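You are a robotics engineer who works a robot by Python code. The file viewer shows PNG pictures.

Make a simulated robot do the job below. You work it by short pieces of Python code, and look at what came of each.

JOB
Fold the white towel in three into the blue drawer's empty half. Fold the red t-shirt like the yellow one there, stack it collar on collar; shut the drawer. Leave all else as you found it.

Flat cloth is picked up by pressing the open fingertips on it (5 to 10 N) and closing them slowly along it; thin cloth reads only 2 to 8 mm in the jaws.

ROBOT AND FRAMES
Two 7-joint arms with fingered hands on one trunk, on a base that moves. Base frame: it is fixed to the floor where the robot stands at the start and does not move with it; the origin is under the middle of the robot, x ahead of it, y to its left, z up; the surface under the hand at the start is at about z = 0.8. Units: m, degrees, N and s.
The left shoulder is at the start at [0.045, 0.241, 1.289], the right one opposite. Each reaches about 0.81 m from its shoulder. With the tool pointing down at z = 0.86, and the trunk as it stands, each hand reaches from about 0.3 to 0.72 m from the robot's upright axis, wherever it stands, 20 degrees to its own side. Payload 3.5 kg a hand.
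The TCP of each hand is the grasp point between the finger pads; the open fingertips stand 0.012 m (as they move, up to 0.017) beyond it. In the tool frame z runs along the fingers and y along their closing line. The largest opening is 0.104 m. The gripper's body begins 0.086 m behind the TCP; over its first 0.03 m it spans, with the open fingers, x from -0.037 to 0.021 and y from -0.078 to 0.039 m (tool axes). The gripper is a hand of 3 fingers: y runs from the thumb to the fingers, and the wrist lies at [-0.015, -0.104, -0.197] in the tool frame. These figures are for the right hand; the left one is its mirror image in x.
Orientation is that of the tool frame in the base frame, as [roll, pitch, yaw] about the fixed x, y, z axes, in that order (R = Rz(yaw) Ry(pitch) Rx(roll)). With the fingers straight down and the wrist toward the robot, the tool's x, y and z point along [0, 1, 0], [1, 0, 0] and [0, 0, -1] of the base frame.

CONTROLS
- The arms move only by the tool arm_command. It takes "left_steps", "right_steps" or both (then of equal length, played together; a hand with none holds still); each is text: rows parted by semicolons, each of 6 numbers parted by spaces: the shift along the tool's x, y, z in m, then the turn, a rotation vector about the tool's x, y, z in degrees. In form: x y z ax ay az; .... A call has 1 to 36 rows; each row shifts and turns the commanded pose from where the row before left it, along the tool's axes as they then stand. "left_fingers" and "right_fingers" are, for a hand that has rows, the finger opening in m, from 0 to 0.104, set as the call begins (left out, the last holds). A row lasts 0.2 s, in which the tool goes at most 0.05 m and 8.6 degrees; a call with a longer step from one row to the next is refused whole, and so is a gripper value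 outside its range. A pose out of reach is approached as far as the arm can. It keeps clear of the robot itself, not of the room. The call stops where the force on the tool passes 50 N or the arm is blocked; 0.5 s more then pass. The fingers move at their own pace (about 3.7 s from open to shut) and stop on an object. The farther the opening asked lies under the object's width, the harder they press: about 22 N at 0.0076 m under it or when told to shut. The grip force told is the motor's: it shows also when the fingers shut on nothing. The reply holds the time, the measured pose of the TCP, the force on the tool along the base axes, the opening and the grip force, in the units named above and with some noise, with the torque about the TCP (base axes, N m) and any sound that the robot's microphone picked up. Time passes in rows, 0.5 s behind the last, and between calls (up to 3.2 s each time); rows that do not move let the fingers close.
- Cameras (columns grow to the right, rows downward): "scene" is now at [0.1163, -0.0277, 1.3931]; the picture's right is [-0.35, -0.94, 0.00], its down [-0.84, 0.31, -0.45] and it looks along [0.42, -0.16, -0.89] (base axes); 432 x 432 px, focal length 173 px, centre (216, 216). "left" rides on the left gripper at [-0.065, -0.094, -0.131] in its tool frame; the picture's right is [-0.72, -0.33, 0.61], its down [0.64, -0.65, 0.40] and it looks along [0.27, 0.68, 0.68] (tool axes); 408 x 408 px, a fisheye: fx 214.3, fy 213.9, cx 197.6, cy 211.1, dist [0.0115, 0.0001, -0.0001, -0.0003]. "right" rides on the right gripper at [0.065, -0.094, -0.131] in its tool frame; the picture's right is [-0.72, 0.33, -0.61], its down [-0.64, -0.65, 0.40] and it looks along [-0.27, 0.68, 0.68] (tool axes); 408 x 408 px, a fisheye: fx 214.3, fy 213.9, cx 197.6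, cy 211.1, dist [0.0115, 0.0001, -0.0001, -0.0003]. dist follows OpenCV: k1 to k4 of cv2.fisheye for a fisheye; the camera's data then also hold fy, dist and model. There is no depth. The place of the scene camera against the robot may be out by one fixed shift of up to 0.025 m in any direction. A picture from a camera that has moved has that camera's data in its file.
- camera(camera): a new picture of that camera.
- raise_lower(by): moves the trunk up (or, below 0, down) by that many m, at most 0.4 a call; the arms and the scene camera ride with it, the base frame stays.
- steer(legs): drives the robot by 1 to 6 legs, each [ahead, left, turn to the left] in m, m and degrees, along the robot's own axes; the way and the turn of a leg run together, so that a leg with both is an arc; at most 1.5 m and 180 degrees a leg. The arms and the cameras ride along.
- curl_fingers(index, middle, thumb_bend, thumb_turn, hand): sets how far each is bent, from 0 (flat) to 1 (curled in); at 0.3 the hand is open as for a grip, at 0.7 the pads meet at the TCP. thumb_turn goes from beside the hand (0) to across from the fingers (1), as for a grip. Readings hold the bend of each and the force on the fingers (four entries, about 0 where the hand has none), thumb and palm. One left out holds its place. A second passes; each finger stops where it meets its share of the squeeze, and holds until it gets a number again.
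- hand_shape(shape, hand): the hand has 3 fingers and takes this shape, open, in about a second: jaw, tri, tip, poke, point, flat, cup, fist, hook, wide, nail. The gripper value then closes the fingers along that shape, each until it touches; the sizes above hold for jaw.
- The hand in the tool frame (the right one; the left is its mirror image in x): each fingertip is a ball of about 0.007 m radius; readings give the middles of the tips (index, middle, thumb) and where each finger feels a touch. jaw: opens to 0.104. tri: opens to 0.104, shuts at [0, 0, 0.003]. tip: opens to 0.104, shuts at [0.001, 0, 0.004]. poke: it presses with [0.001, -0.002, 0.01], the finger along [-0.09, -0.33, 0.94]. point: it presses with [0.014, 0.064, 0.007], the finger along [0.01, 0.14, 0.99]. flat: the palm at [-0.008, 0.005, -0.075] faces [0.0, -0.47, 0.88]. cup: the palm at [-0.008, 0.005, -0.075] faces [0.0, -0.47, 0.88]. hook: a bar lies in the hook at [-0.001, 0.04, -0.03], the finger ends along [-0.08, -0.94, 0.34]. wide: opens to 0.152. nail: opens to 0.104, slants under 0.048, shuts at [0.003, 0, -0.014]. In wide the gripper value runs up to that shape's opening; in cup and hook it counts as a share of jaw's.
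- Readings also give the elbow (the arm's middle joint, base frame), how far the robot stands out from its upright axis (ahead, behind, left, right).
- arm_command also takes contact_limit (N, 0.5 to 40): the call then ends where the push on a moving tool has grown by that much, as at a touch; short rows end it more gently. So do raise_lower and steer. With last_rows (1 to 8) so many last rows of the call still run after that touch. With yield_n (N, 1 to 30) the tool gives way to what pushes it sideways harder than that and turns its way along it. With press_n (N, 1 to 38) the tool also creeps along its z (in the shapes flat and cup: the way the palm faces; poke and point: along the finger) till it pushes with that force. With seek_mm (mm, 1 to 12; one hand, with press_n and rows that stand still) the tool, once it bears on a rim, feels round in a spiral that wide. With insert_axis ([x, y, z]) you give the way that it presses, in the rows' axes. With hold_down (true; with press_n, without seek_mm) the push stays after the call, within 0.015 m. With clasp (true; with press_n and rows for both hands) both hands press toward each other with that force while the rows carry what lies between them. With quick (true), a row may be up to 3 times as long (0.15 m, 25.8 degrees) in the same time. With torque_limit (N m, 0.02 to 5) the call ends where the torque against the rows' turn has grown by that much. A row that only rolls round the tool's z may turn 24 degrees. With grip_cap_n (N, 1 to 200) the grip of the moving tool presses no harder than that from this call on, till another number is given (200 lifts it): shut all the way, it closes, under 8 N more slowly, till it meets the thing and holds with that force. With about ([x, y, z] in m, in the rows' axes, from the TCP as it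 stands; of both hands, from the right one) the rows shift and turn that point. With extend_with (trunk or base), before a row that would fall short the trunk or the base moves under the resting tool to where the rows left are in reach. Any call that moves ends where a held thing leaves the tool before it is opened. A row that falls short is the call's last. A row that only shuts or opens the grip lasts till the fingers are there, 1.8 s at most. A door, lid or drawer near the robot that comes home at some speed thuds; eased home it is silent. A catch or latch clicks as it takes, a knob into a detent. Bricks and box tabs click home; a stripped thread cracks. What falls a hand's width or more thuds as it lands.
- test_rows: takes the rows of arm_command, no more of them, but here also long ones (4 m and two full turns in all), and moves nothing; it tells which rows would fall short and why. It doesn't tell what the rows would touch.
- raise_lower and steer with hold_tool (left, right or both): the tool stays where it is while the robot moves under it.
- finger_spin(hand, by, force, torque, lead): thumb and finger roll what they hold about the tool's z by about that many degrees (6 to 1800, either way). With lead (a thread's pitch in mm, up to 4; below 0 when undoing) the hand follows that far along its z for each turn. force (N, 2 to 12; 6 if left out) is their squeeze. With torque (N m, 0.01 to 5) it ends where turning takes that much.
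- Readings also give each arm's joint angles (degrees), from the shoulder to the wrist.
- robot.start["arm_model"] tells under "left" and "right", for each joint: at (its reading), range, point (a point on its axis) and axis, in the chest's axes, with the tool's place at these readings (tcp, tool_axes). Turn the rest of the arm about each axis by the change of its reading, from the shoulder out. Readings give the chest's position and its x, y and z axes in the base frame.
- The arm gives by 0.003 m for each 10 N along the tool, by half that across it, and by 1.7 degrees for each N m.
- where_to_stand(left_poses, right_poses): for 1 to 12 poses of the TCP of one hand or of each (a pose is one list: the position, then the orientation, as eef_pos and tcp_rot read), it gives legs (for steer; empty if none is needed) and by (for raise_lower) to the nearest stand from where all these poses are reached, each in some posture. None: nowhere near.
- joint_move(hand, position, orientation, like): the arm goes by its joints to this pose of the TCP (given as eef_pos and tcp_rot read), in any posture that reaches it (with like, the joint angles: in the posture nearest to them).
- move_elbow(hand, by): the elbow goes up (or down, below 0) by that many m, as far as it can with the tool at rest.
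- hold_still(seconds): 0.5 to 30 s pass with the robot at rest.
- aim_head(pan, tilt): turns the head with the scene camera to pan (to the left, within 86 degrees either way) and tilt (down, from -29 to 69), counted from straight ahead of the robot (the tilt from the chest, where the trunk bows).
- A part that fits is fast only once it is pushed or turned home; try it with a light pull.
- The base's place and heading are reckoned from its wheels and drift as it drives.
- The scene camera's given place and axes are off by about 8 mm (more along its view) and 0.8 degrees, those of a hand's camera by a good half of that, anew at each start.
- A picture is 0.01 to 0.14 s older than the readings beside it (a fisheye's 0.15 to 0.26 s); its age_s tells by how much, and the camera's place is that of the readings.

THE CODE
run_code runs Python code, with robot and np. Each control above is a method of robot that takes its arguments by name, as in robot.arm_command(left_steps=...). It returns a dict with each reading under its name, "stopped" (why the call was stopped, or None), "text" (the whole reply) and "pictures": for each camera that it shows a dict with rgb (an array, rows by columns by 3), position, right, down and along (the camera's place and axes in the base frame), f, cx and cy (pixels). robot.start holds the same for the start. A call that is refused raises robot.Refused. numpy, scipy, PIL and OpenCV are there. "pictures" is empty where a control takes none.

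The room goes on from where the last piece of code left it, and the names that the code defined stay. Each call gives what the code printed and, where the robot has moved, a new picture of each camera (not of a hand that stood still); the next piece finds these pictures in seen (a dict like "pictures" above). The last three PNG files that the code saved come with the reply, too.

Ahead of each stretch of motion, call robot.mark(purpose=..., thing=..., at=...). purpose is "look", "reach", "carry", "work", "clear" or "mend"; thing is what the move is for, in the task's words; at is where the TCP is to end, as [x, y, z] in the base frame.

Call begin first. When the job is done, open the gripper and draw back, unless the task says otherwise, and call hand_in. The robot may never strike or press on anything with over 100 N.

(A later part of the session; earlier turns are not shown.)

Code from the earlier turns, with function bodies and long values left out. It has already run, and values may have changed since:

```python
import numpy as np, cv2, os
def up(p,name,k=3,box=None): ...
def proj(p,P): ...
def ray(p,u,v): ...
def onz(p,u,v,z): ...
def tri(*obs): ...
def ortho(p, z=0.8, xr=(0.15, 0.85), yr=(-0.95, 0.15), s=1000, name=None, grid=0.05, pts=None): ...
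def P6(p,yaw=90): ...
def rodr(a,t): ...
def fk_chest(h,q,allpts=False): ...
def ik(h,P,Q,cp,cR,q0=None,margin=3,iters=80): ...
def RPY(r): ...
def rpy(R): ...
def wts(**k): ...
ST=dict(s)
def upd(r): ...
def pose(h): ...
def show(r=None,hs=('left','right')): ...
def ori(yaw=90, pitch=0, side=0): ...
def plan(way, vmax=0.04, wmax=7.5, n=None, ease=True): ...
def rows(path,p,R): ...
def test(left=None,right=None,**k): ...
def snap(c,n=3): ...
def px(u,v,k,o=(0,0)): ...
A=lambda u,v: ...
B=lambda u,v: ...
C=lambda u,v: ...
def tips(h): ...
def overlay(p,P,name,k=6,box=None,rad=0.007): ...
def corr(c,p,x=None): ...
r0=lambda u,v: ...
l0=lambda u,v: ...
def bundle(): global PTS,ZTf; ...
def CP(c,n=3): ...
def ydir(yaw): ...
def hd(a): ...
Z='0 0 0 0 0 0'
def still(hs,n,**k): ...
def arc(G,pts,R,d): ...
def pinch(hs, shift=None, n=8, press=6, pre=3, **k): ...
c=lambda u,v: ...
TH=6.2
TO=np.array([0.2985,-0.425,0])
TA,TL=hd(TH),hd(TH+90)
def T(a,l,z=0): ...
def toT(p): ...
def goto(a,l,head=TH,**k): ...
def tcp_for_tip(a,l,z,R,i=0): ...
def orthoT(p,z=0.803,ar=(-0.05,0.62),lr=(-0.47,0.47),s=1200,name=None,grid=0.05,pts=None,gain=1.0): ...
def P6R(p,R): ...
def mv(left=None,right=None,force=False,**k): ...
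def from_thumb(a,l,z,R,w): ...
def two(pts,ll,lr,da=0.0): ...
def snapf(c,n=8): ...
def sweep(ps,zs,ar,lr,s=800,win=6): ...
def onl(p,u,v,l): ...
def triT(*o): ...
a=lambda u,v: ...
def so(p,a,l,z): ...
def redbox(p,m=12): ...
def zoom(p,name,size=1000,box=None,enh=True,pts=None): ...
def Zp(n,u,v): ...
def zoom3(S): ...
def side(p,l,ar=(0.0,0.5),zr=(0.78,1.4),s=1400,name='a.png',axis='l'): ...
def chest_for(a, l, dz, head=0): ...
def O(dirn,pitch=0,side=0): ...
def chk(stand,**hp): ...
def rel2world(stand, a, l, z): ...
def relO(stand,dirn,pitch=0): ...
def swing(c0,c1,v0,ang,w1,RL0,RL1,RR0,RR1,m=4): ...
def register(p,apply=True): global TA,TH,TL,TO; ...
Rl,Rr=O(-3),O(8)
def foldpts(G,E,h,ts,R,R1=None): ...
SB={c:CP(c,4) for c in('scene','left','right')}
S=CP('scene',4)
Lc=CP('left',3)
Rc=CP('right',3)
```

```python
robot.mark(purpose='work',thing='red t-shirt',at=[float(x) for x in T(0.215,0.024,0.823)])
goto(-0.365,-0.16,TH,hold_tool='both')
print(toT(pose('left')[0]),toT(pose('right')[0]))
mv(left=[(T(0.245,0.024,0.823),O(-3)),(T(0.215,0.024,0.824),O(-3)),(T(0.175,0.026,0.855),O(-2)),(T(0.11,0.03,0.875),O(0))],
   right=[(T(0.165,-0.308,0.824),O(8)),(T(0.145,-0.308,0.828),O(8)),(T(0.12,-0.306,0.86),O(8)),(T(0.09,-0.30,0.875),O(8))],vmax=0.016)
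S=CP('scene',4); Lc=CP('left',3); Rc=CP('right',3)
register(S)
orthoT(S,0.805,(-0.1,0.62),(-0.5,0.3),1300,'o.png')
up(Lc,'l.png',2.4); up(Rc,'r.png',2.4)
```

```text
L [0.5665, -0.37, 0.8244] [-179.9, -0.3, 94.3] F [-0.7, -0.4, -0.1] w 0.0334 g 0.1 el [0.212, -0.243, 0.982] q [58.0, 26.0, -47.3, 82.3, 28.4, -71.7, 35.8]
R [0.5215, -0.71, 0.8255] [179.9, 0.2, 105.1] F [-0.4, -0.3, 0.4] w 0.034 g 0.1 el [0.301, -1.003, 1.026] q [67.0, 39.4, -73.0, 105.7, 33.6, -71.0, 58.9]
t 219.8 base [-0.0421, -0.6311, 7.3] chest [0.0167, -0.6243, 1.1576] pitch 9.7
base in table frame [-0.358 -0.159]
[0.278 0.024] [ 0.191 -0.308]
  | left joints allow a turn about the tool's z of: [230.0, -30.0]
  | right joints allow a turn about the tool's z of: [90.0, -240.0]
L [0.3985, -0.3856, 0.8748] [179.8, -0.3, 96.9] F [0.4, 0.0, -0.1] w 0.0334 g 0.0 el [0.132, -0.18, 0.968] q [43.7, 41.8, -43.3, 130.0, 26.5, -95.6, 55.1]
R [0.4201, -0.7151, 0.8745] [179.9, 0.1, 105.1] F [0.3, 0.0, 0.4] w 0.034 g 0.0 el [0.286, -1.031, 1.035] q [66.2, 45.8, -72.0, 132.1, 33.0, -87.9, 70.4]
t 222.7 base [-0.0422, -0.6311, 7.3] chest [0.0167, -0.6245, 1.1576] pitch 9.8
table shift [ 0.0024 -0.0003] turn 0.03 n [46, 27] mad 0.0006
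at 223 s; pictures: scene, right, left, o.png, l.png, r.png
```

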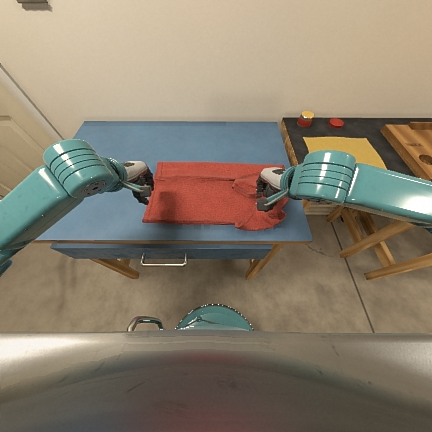

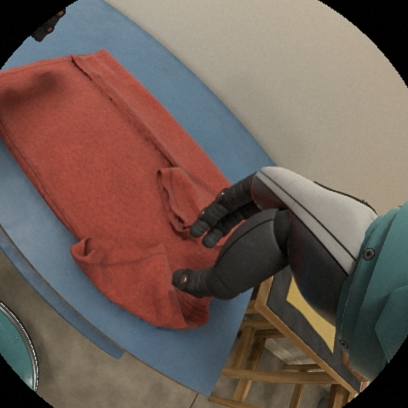

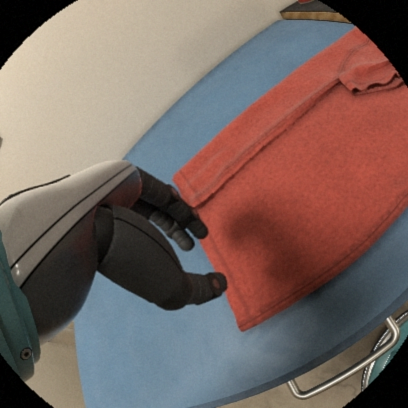

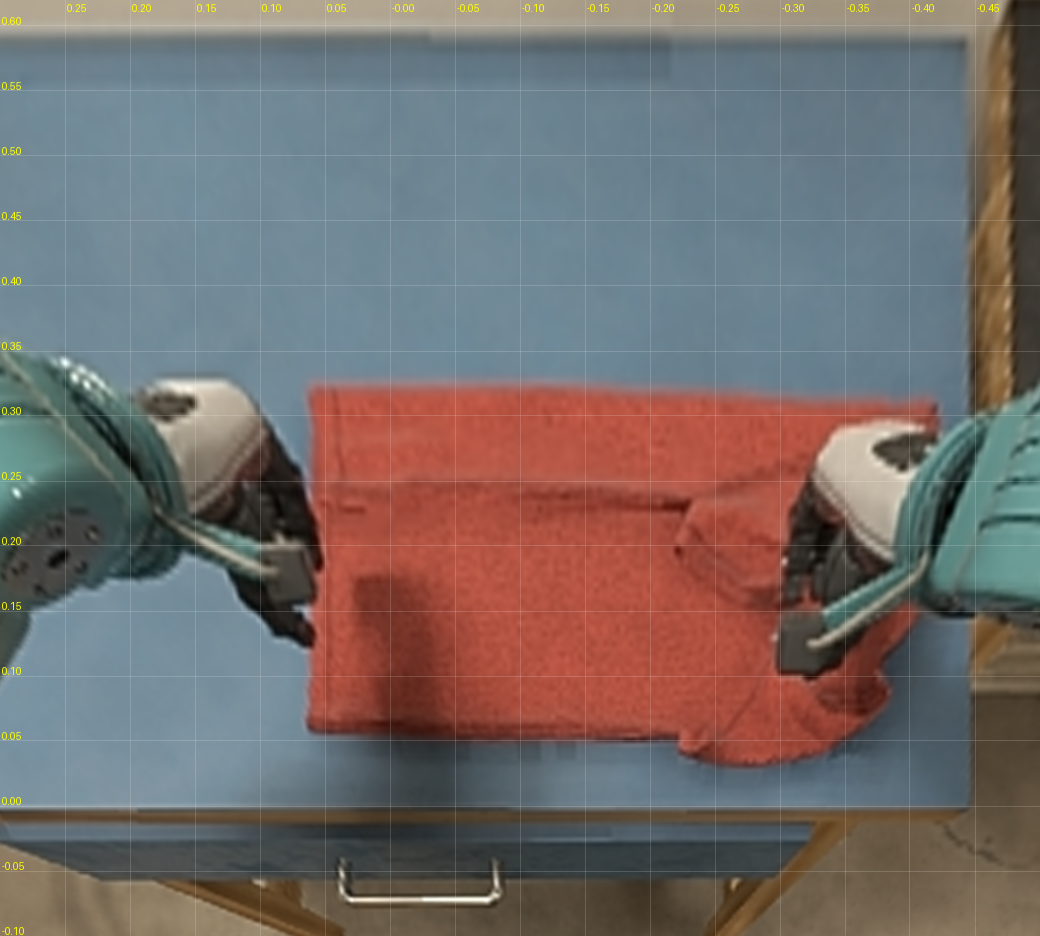

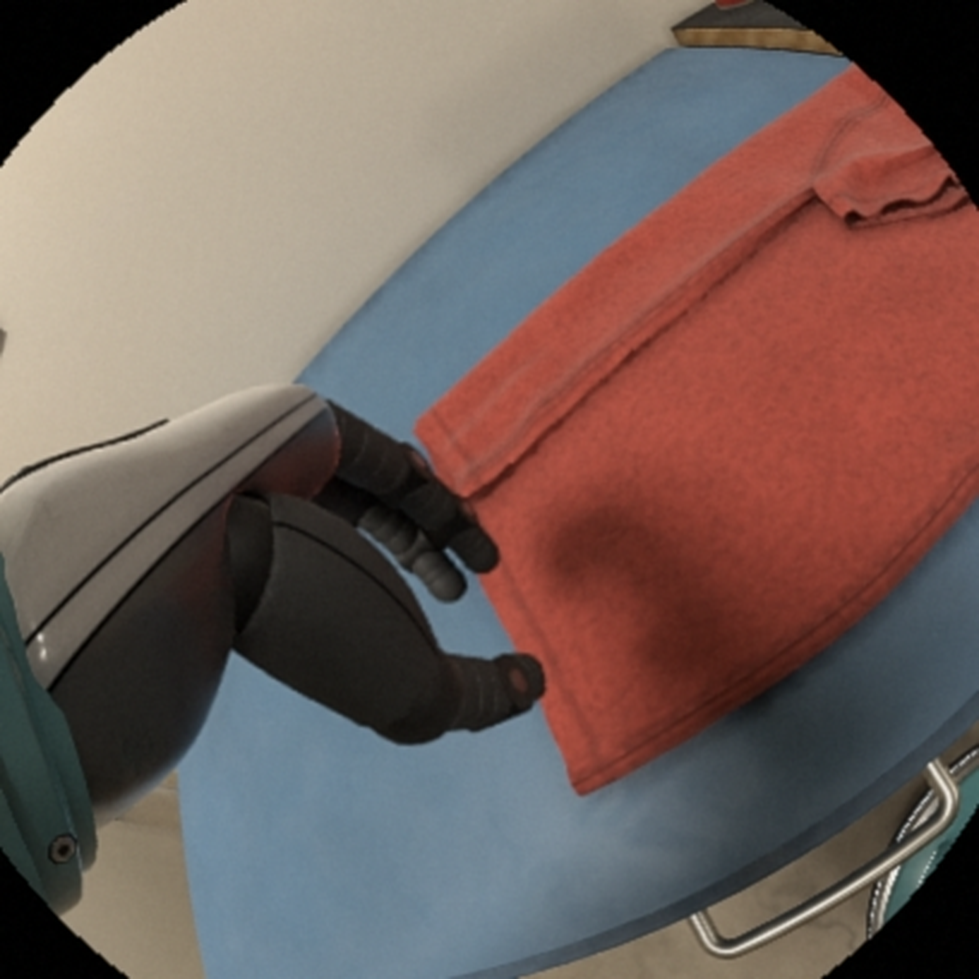

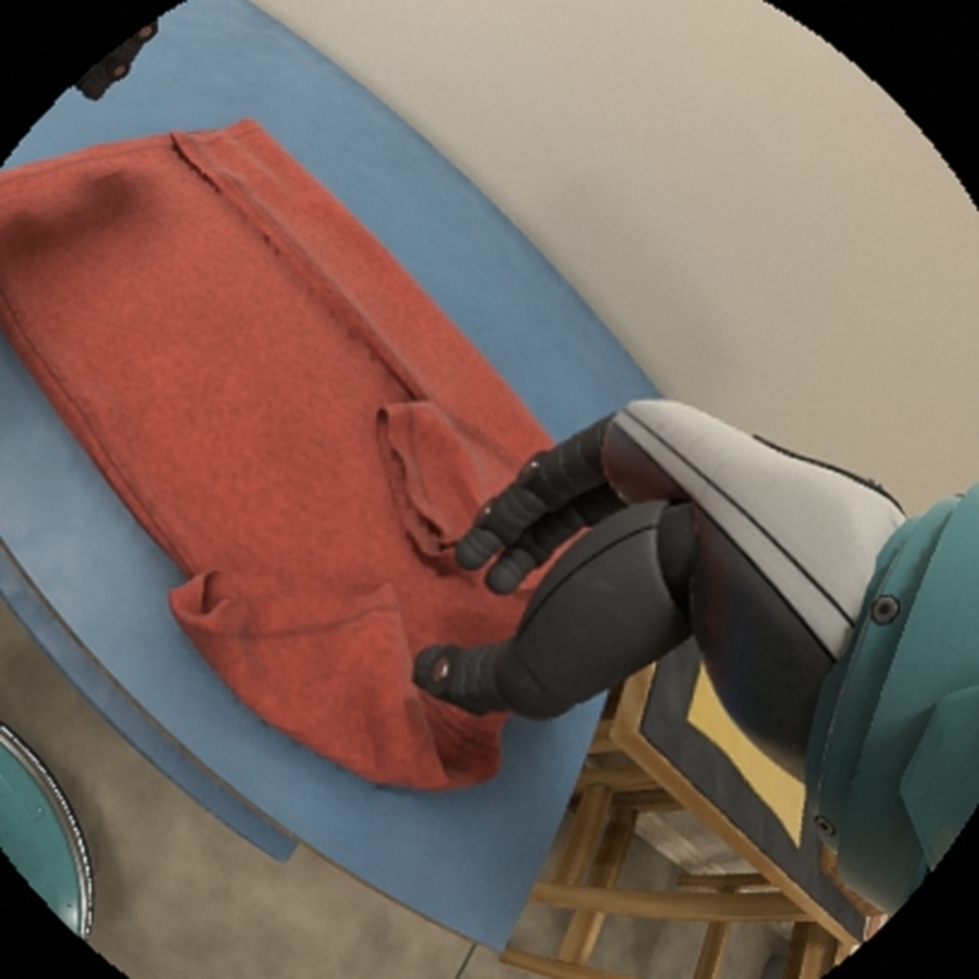

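```python
orthoT(Rc,0.808,(-0.03,0.35),(-0.46,-0.12),2600,'o.png',grid=0.02)
orthoT(S,0.808,(-0.03,0.35),(-0.46,-0.12),2600,'o2.png',grid=0.02)
up(Rc,'r.png',6,(55,200,230,345))
```

```text
at 223 s; pictures: o.png, o2.png, r.png
```

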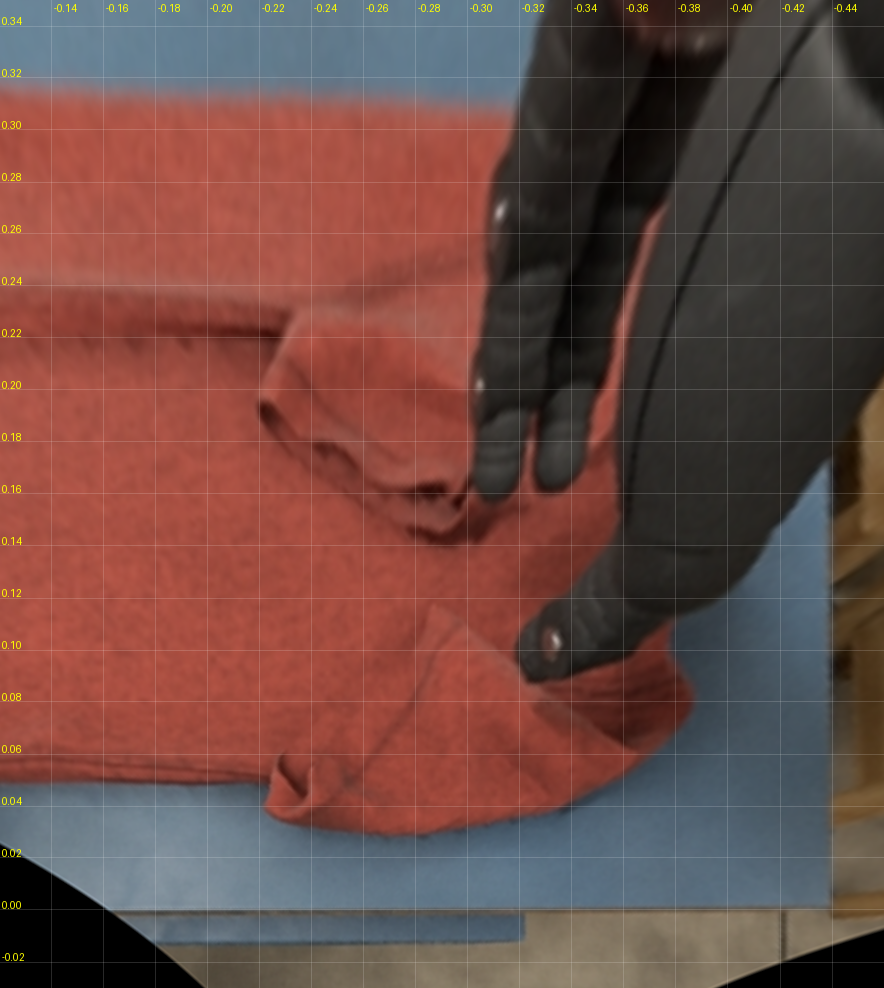

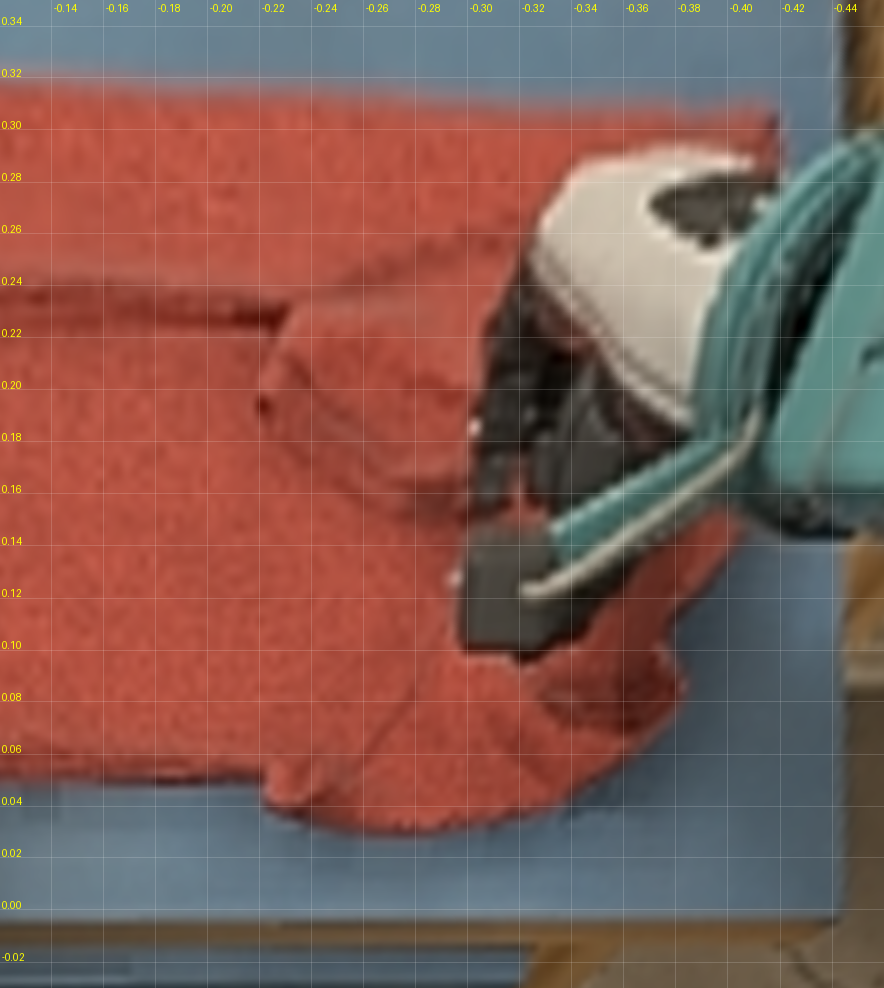

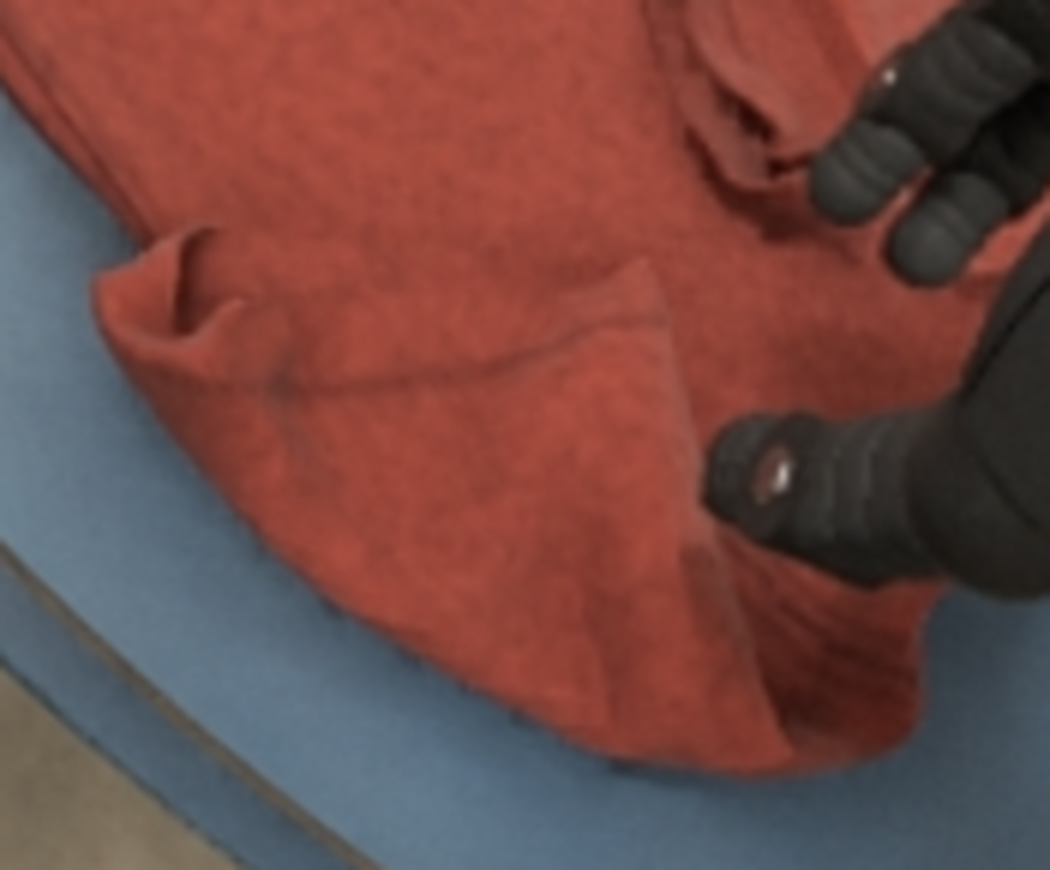

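```python
Rold=dict(Rc); Rold['position']=np.array(Rc['position'])+(np.array([0.5183,-0.7111,0.8252])+0.0024*TA-pose('right')[0])
print(triT((Rc,162.2,243.2),(Rold,117.1,306.3)))
print(triT((Rc,165.8,253.3),(Rold,123.8,331.3)))
for uv in [(168.5,268),(171.7,281.7),(175,293)]:
    best=None
    for t in np.linspace(0,1.6,65):
        q=np.array([123.8,331.3])+t*(np.array([143.8,406])-np.array([123.8,331.3]))
        X,e=tri((Rc,*uv),(Rold,*q)); ee=sum(np.linalg.norm(x) for x in e)
        if best is None or ee<best[0]: best=(ee,t,toT(X),X[2])
    print(uv,best)
print('hem corner',toT(onz(Lc,582/2.4,795/2.4,0.803)), 'edge',toT(onz(Lc,700/2.4,730/2.4,0.803)),toT(onz(Lc,850/2.4,610/2.4,0.803)))
print('far fold',toT(onz(Lc,415/2.4,425/2.4,0.808)),toT(onz(Lc,650/2.4,215/2.4,0.808)))
print(ST['right_fingertips'],ST['left_fingertips'])
for d in (0,-20,-35): print(d,end=' '); test(right=[(T(0.10,-0.30,0.82),O(d))])
```

```text
(array([ 0.118, -0.288]), np.float64(0.806), [[0.5, 0.3], [-0.8, -0.5]])
(array([ 0.105, -0.297]), np.float64(0.818), [[1.9, 1.0], [-3.2, -1.7]])
(168.5, 268) (np.float64(0.3650281539872885), np.float64(0.15000000000000002), array([ 0.102, -0.312]), np.float64(0.8032))
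(171.7, 281.7) (np.float64(0.3650281539872885), np.float64(0.42500000000000004), array([ 0.091, -0.324]), np.float64(0.8041))
(175, 293) (np.float64(0.0), np.float64(0.675), array([ 0.081, -0.332]), np.float64(0.8092))
hem corner [0.054 0.06 ] edge [0.051 0.005] [ 0.052 -0.066]
far fold [0.315 0.055] [ 0.31  -0.166]
[[0.0054, 0.0237, 0.0039], [-0.0108, 0.0236, 0.0036], [0.0003, -0.0245, 0.0021]] [[-0.006, 0.0231, 0.0039], [0.011, 0.0224, 0.0045], [0.0001, -0.0244, 0.0028]]
0 3 rows: every row is in reach
right fingertips at the last pose, as now bent (base frame): [[0.456, -0.705, 0.816], [0.458, -0.722, 0.816], [0.408, -0.717, 0.817]]
-20 6 rows: every row is in reach
right fingertips at the last pose, as now bent (base frame): [[0.458, -0.713, 0.816], [0.454, -0.73, 0.816], [0.408, -0.709, 0.817]]
-35 8 rows: every row is in reach
right fingertips at the last pose, as now bent (base frame): [[0.457, -0.72, 0.816], [0.449, -0.735, 0.816], [0.41, -0.702, 0.817]]
at 223 s; pictures: scene
```

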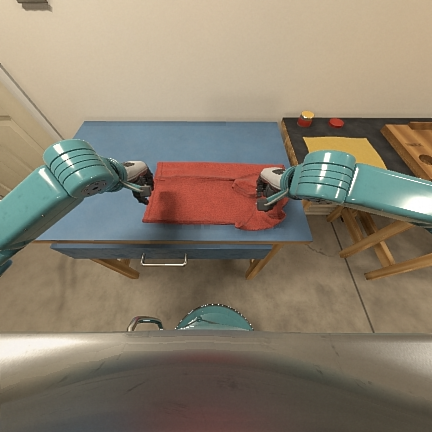

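```python
GL=T(0.069,0.028,0.817); GR=T(0.092,-0.301,0.8165)
robot.mark(purpose='reach',thing='red t-shirt',at=[float(x) for x in GR])
mv(left=[(GL+[0,0,0.02],O(0)),(GL,O(0))],right=[(GR+[0,0,0.022],O(-33)),(GR,O(-33))],vmax=0.016)
Lc=CP('left',2); Rc=CP('right',2)
print(toT(pose('left')[0]),toT(pose('right')[0]),[toT(t) for t in tips('right')])
up(Lc,'l.png',2.4); up(Rc,'r.png',2.4)
```

```text
| left joints allow a turn about the tool's z of: [240.0, -30.0]
  | right joints allow a turn about the tool's z of: [60.0, -270.0]
L [0.3606, -0.3926, 0.8174] [-179.8, 0.3, 97.4] F [0.2, -0.2, 0.3] w 0.0334 g 0.0 el [0.089, -0.175, 0.95] q [33.0, 44.6, -47.0, 132.9, 17.1, -89.3, 59.6]
R [0.4249, -0.7159, 0.8171] [-179.8, -0.1, 64.5] F [-0.2, -0.2, 1.5] w 0.034 g 0.1 el [0.293, -0.961, 0.979] q [58.8, 30.2, -74.2, 119.7, 19.7, -112.7, 103.2]
t 225.0 base [-0.0422, -0.6311, 7.3] chest [0.0169, -0.6244, 1.157] pitch 9.8
[0.069 0.028] [ 0.092 -0.301] [array([ 0.115, -0.309]), array([ 0.106, -0.323]), array([ 0.072, -0.288])]
at 225 s; pictures: scene, right, left, l.png, r.png
```

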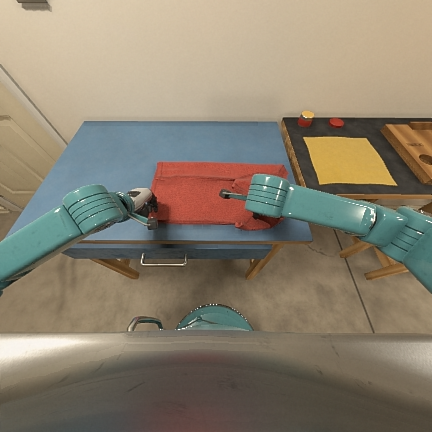

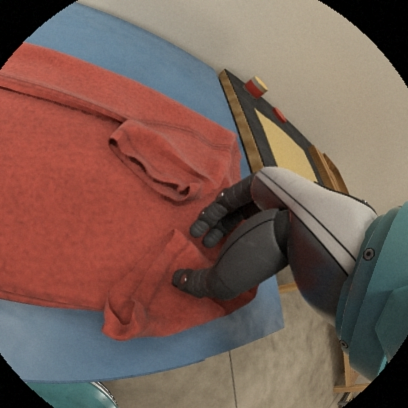

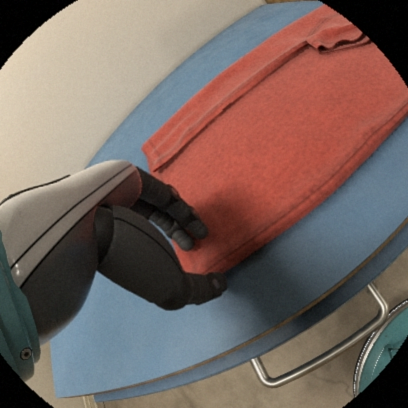

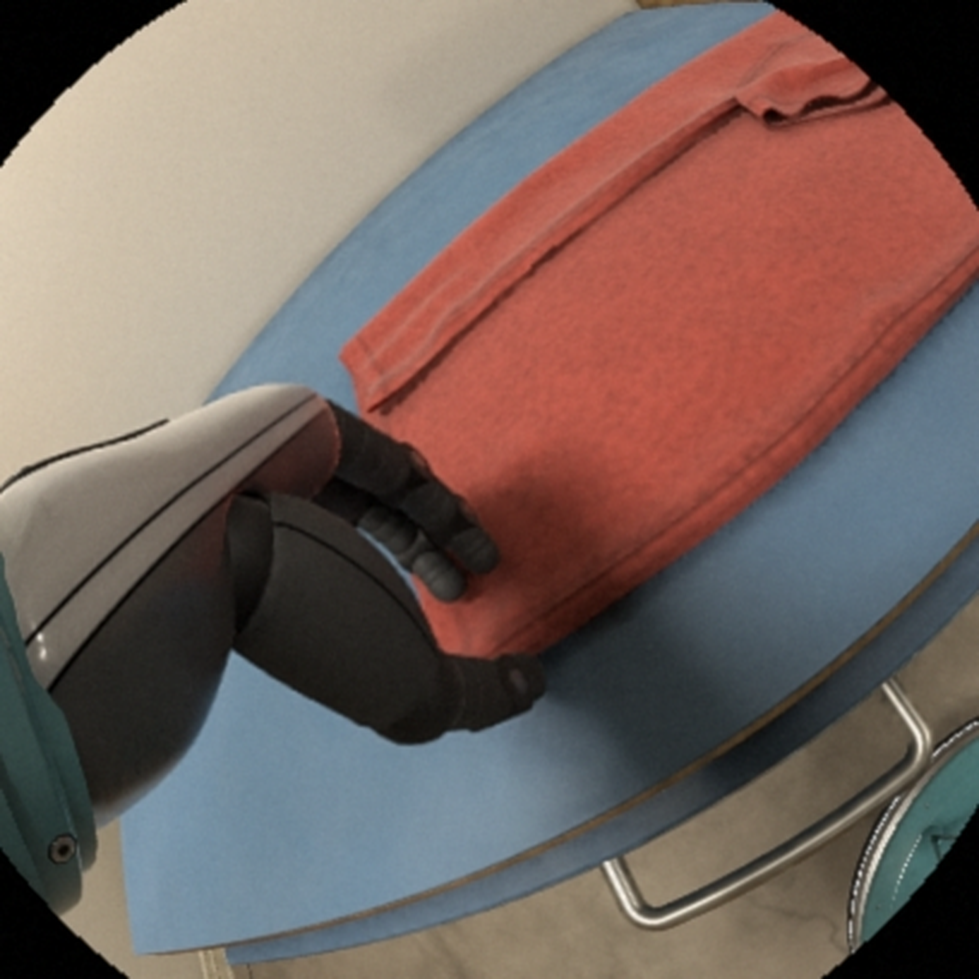

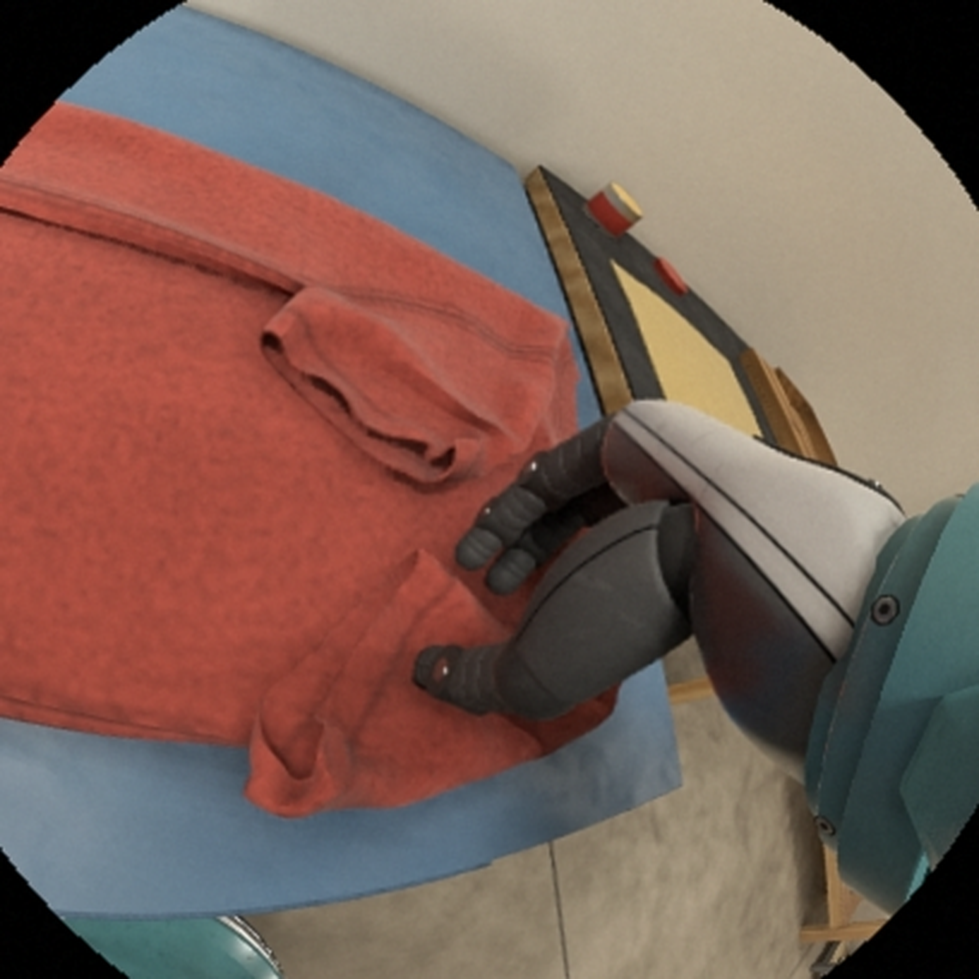

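```python
robot.mark(purpose='work',thing='red t-shirt',at=[float(x) for x in GR])
r=upd(robot.arm_command(right_steps=';'.join(['0 0.0005 0.0001 0 0 0']*5+[Z]*2),right_fingers=0)); show(r,('right',))
pinch(('left',),shift={'left':0.011*TA})
Lc=CP('left',2); Rc=CP('right',2)
up(Lc,'l.png',5,(110,170,300,340)); up(Rc,'r.png',5,(90,170,300,350))
```

```text
| right joints allow a turn about the tool's z of: [60.0, -270.0]
R [0.4269, -0.7167, 0.817] [-179.8, -0.1, 64.5] F [-1.0, 0.1, 2.7] w 0.0 g 22.0 el [0.293, -0.962, 0.98] q [58.9, 30.3, -74.1, 119.4, 19.7, -112.3, 102.9]
t 228.2 base [-0.0422, -0.6311, 7.3] chest [0.0167, -0.6244, 1.157] pitch 9.8
  | left joints allow a turn about the tool's z of: [240.0, -30.0]
L [0.3713, -0.3914, 0.8132] [-179.9, 0.3, 97.4] F [-0.5, -0.7, 5.4] w 0.0 g 22.6 el [0.093, -0.178, 0.949] q [33.6, 43.7, -46.9, 130.2, 17.2, -87.7, 58.6]
t 231.5 base [-0.0422, -0.6311, 7.3] chest [0.0164, -0.6247, 1.157] pitch 9.8
at 232 s; pictures: scene, right, left, l.png, r.png
```

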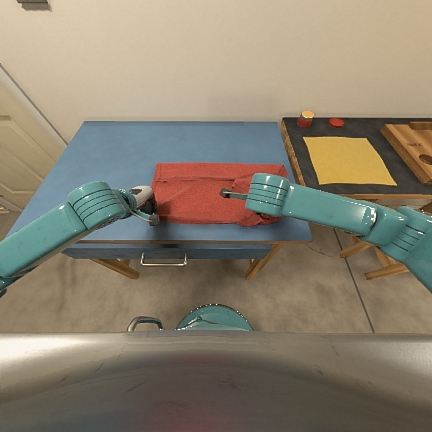

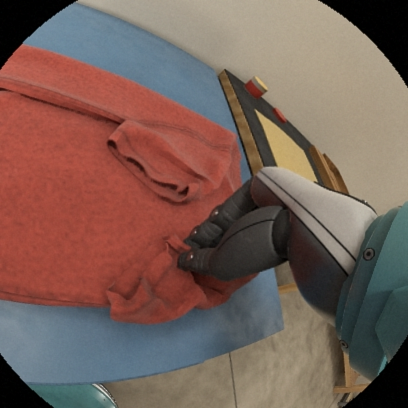

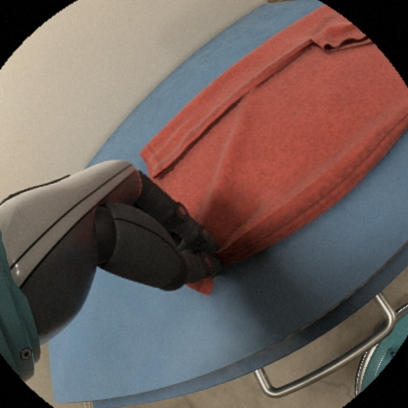

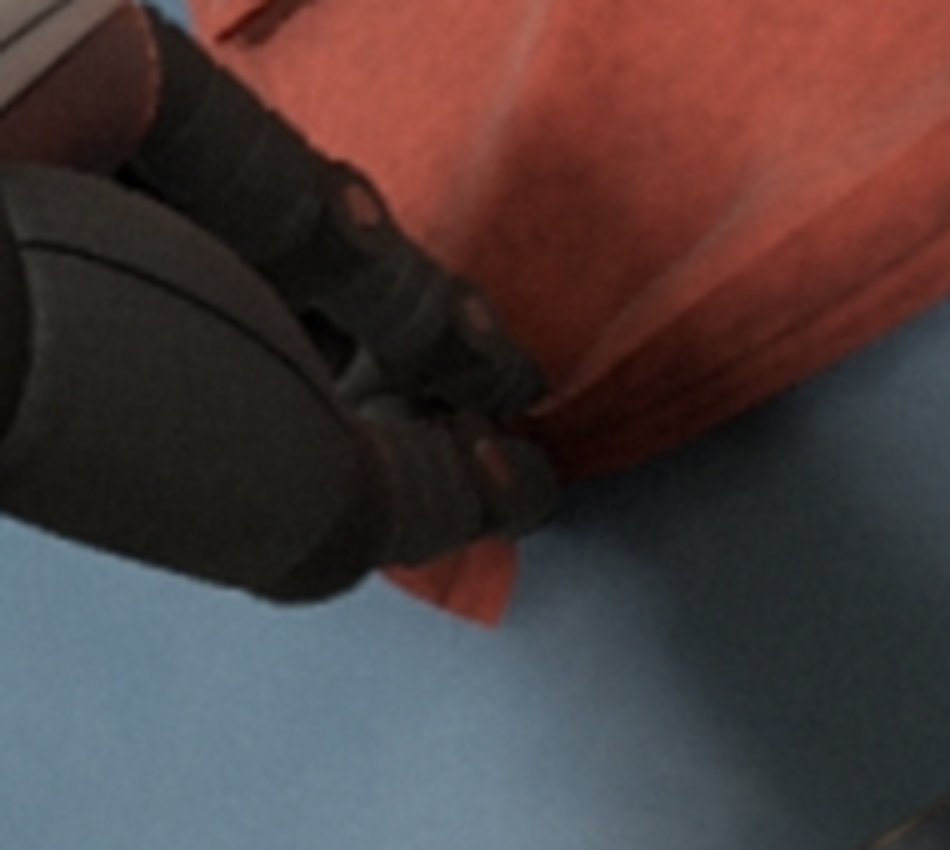

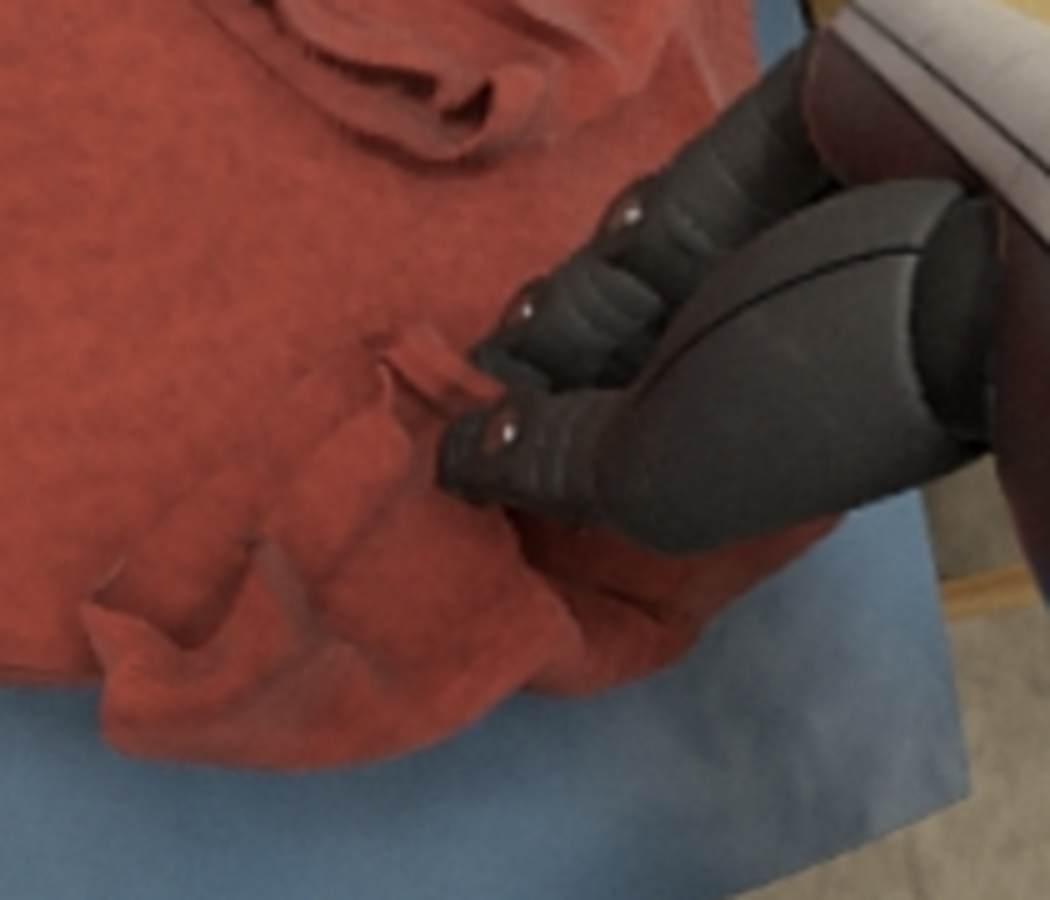

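```python
robot.mark(purpose='work',thing='red t-shirt',at=[float(x) for x in T(0.25,-0.30,0.83)])
mv(left=[(T(0.088,0.028,0.835),O(0)),(T(0.118,0.028,0.853),O(0))],right=[(T(0.105,-0.302,0.85),O(-33)),(T(0.15,-0.302,0.876),O(-33))],vmax=0.016)
S=CP('scene',3); Lc=CP('left',2); Rc=CP('right',2)
orthoT(S,0.805,(-0.05,0.45),(-0.5,0.2),1400,'o.png')
up(Lc,'l.png',2.4); up(Rc,'r.png',2.4)
```

```text
| left joints allow a turn about the tool's z of: [230.0, -30.0]
  | right joints allow a turn about the tool's z of: [70.0, -250.0]
L [0.4096, -0.3858, 0.8506] [-179.7, 0.3, 97.4] F [-0.4, -0.2, -0.3] w 0.0 g 21.5 el [0.128, -0.186, 0.959] q [41.7, 40.5, -43.8, 125.7, 24.1, -91.6, 54.1]
R [0.483, -0.7095, 0.8758] [-179.8, 0.0, 64.0] F [-0.5, -0.3, -0.6] w 0.0 g 22.1 el [0.324, -0.945, 1.017] q [68.5, 27.7, -69.0, 111.6, 27.9, -112.5, 96.6]
t 233.5 base [-0.0422, -0.6311, 7.3] chest [0.017, -0.6245, 1.1569] pitch 9.8
at 234 s; pictures: scene, right, left, o.png, l.png, r.png
```

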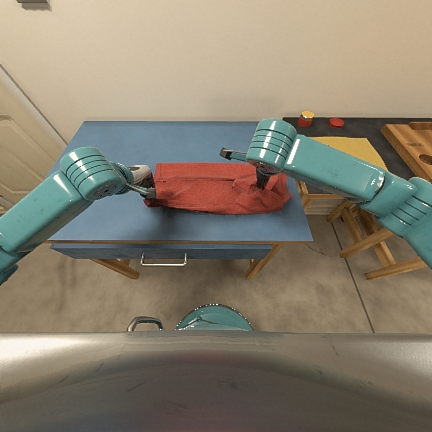

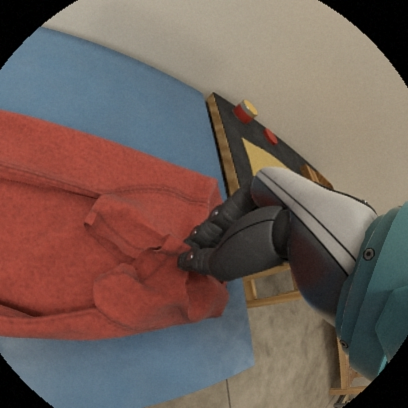

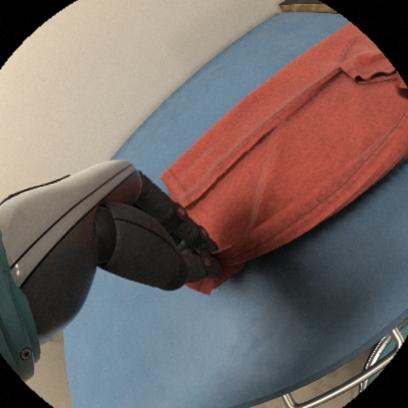

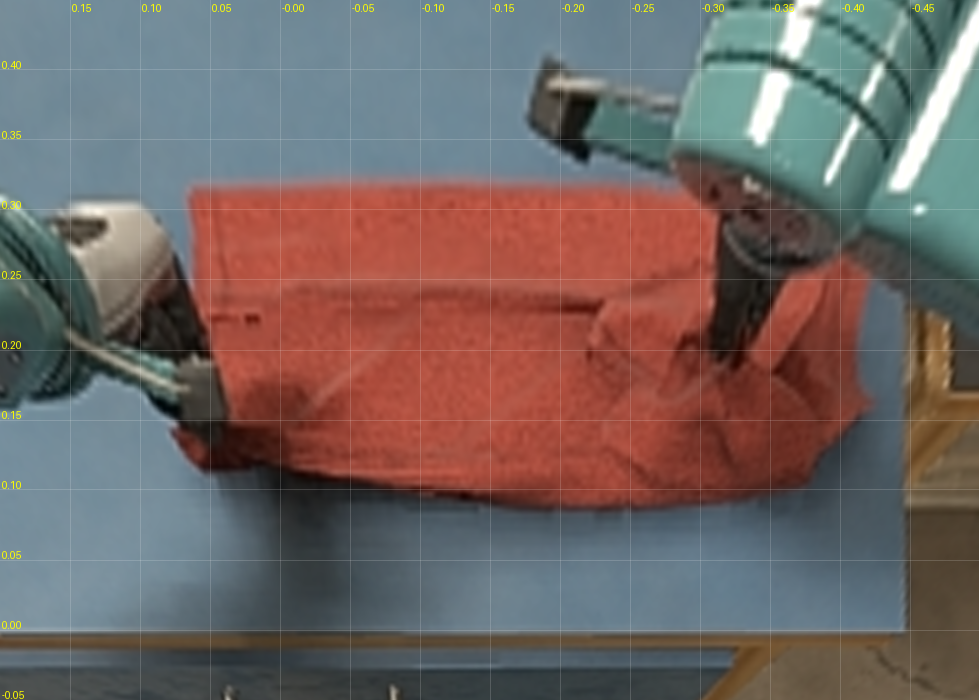

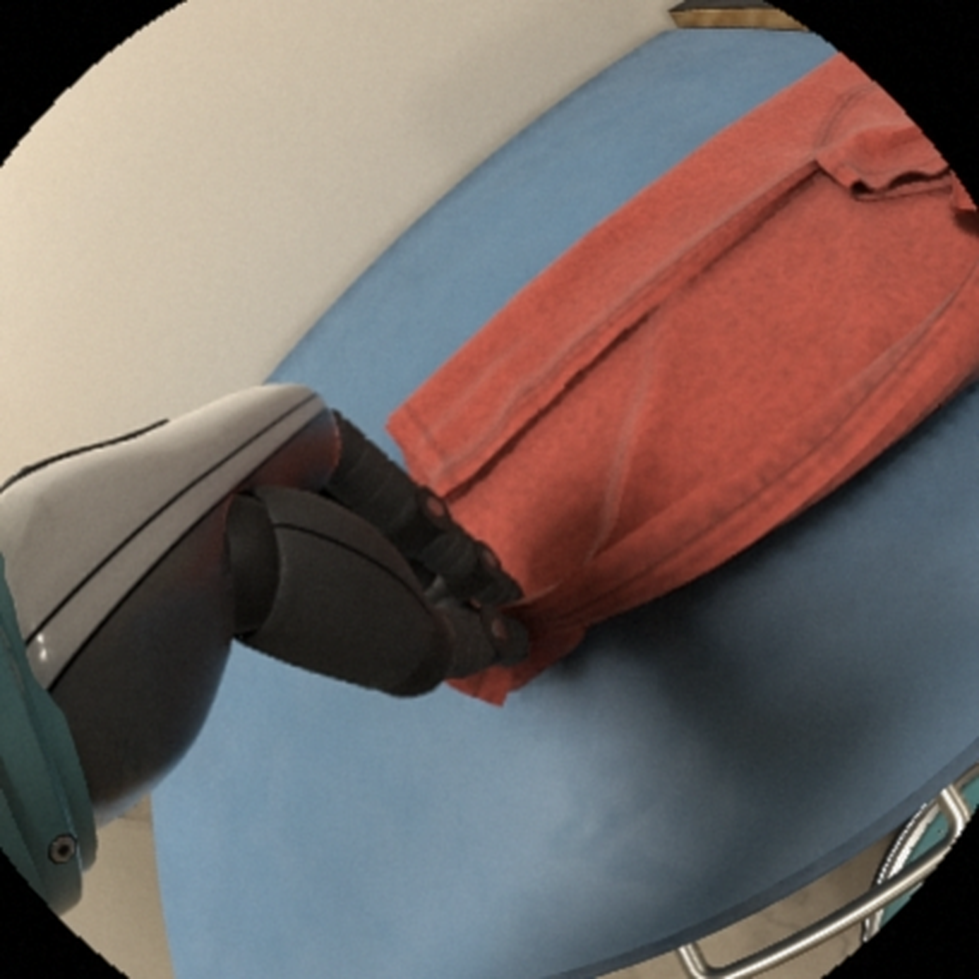

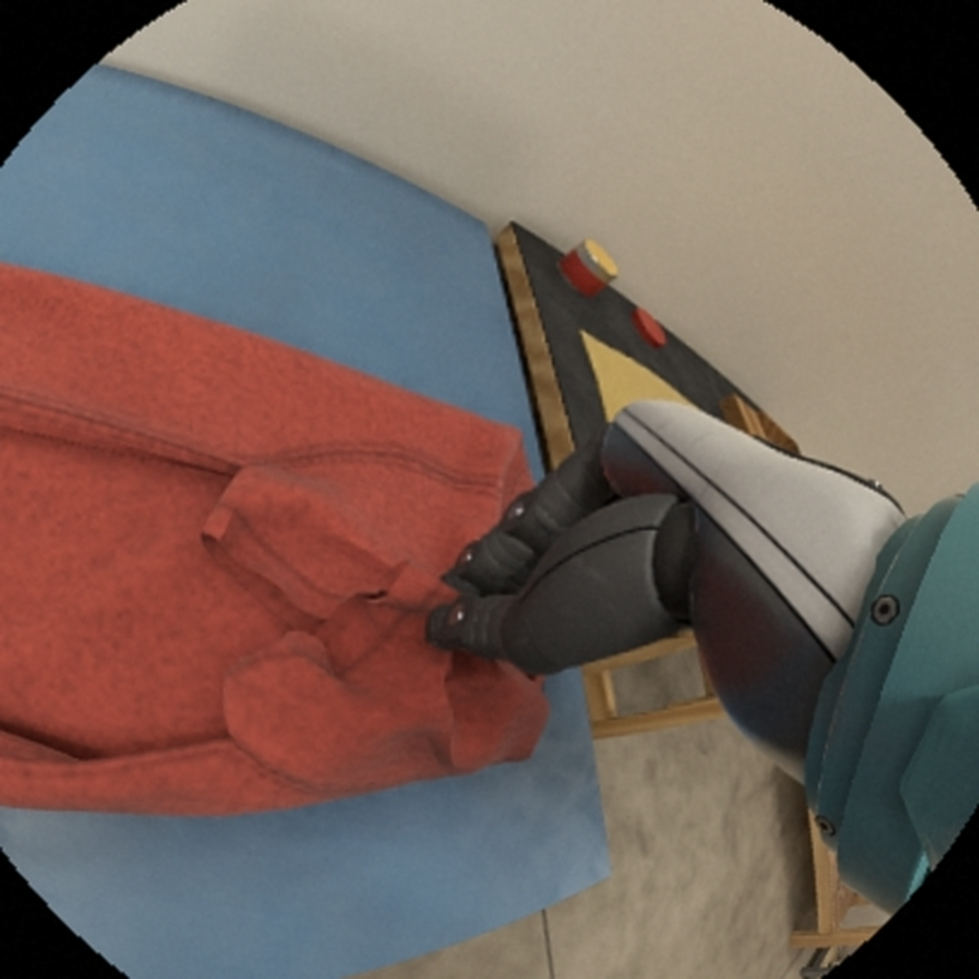

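```python
mv(left=[(T(0.15,0.03,0.846),O(0)),(T(0.17,0.03,0.828),O(0))],right=[(T(0.20,-0.302,0.87),O(-33)),(T(0.238,-0.302,0.843),O(-33))],vmax=0.016)
S=CP('scene',3); Lc=CP('left',2); Rc=CP('right',2)
orthoT(S,0.805,(-0.05,0.45),(-0.5,0.2),1400,'o.png')
up(Lc,'l.png',2.4); up(Rc,'r.png',2.4)
```

```text
| left joints allow a turn about the tool's z of: [200.0, -50.0]
  | right joints allow a turn about the tool's z of: [70.0, -140.0]
L [0.46, -0.3777, 0.8278] [179.8, -0.3, 97.4] F [-0.6, -0.6, 0.6] w 0.0 g 21.6 el [0.147, -0.202, 0.957] q [44.5, 36.3, -45.0, 112.3, 22.7, -84.0, 49.2]
R [0.5698, -0.6989, 0.843] [179.9, -0.2, 64.0] F [-0.4, 0.4, 0.3] w 0.0 g 22.1 el [0.335, -0.912, 1.024] q [71.2, 21.4, -70.5, 86.9, 25.7, -96.2, 88.6]
t 235.8 base [-0.0422, -0.6311, 7.3] chest [0.0166, -0.6245, 1.1578] pitch 9.7
at 236 s; pictures: scene, right, left, o.png, l.png, r.png
```

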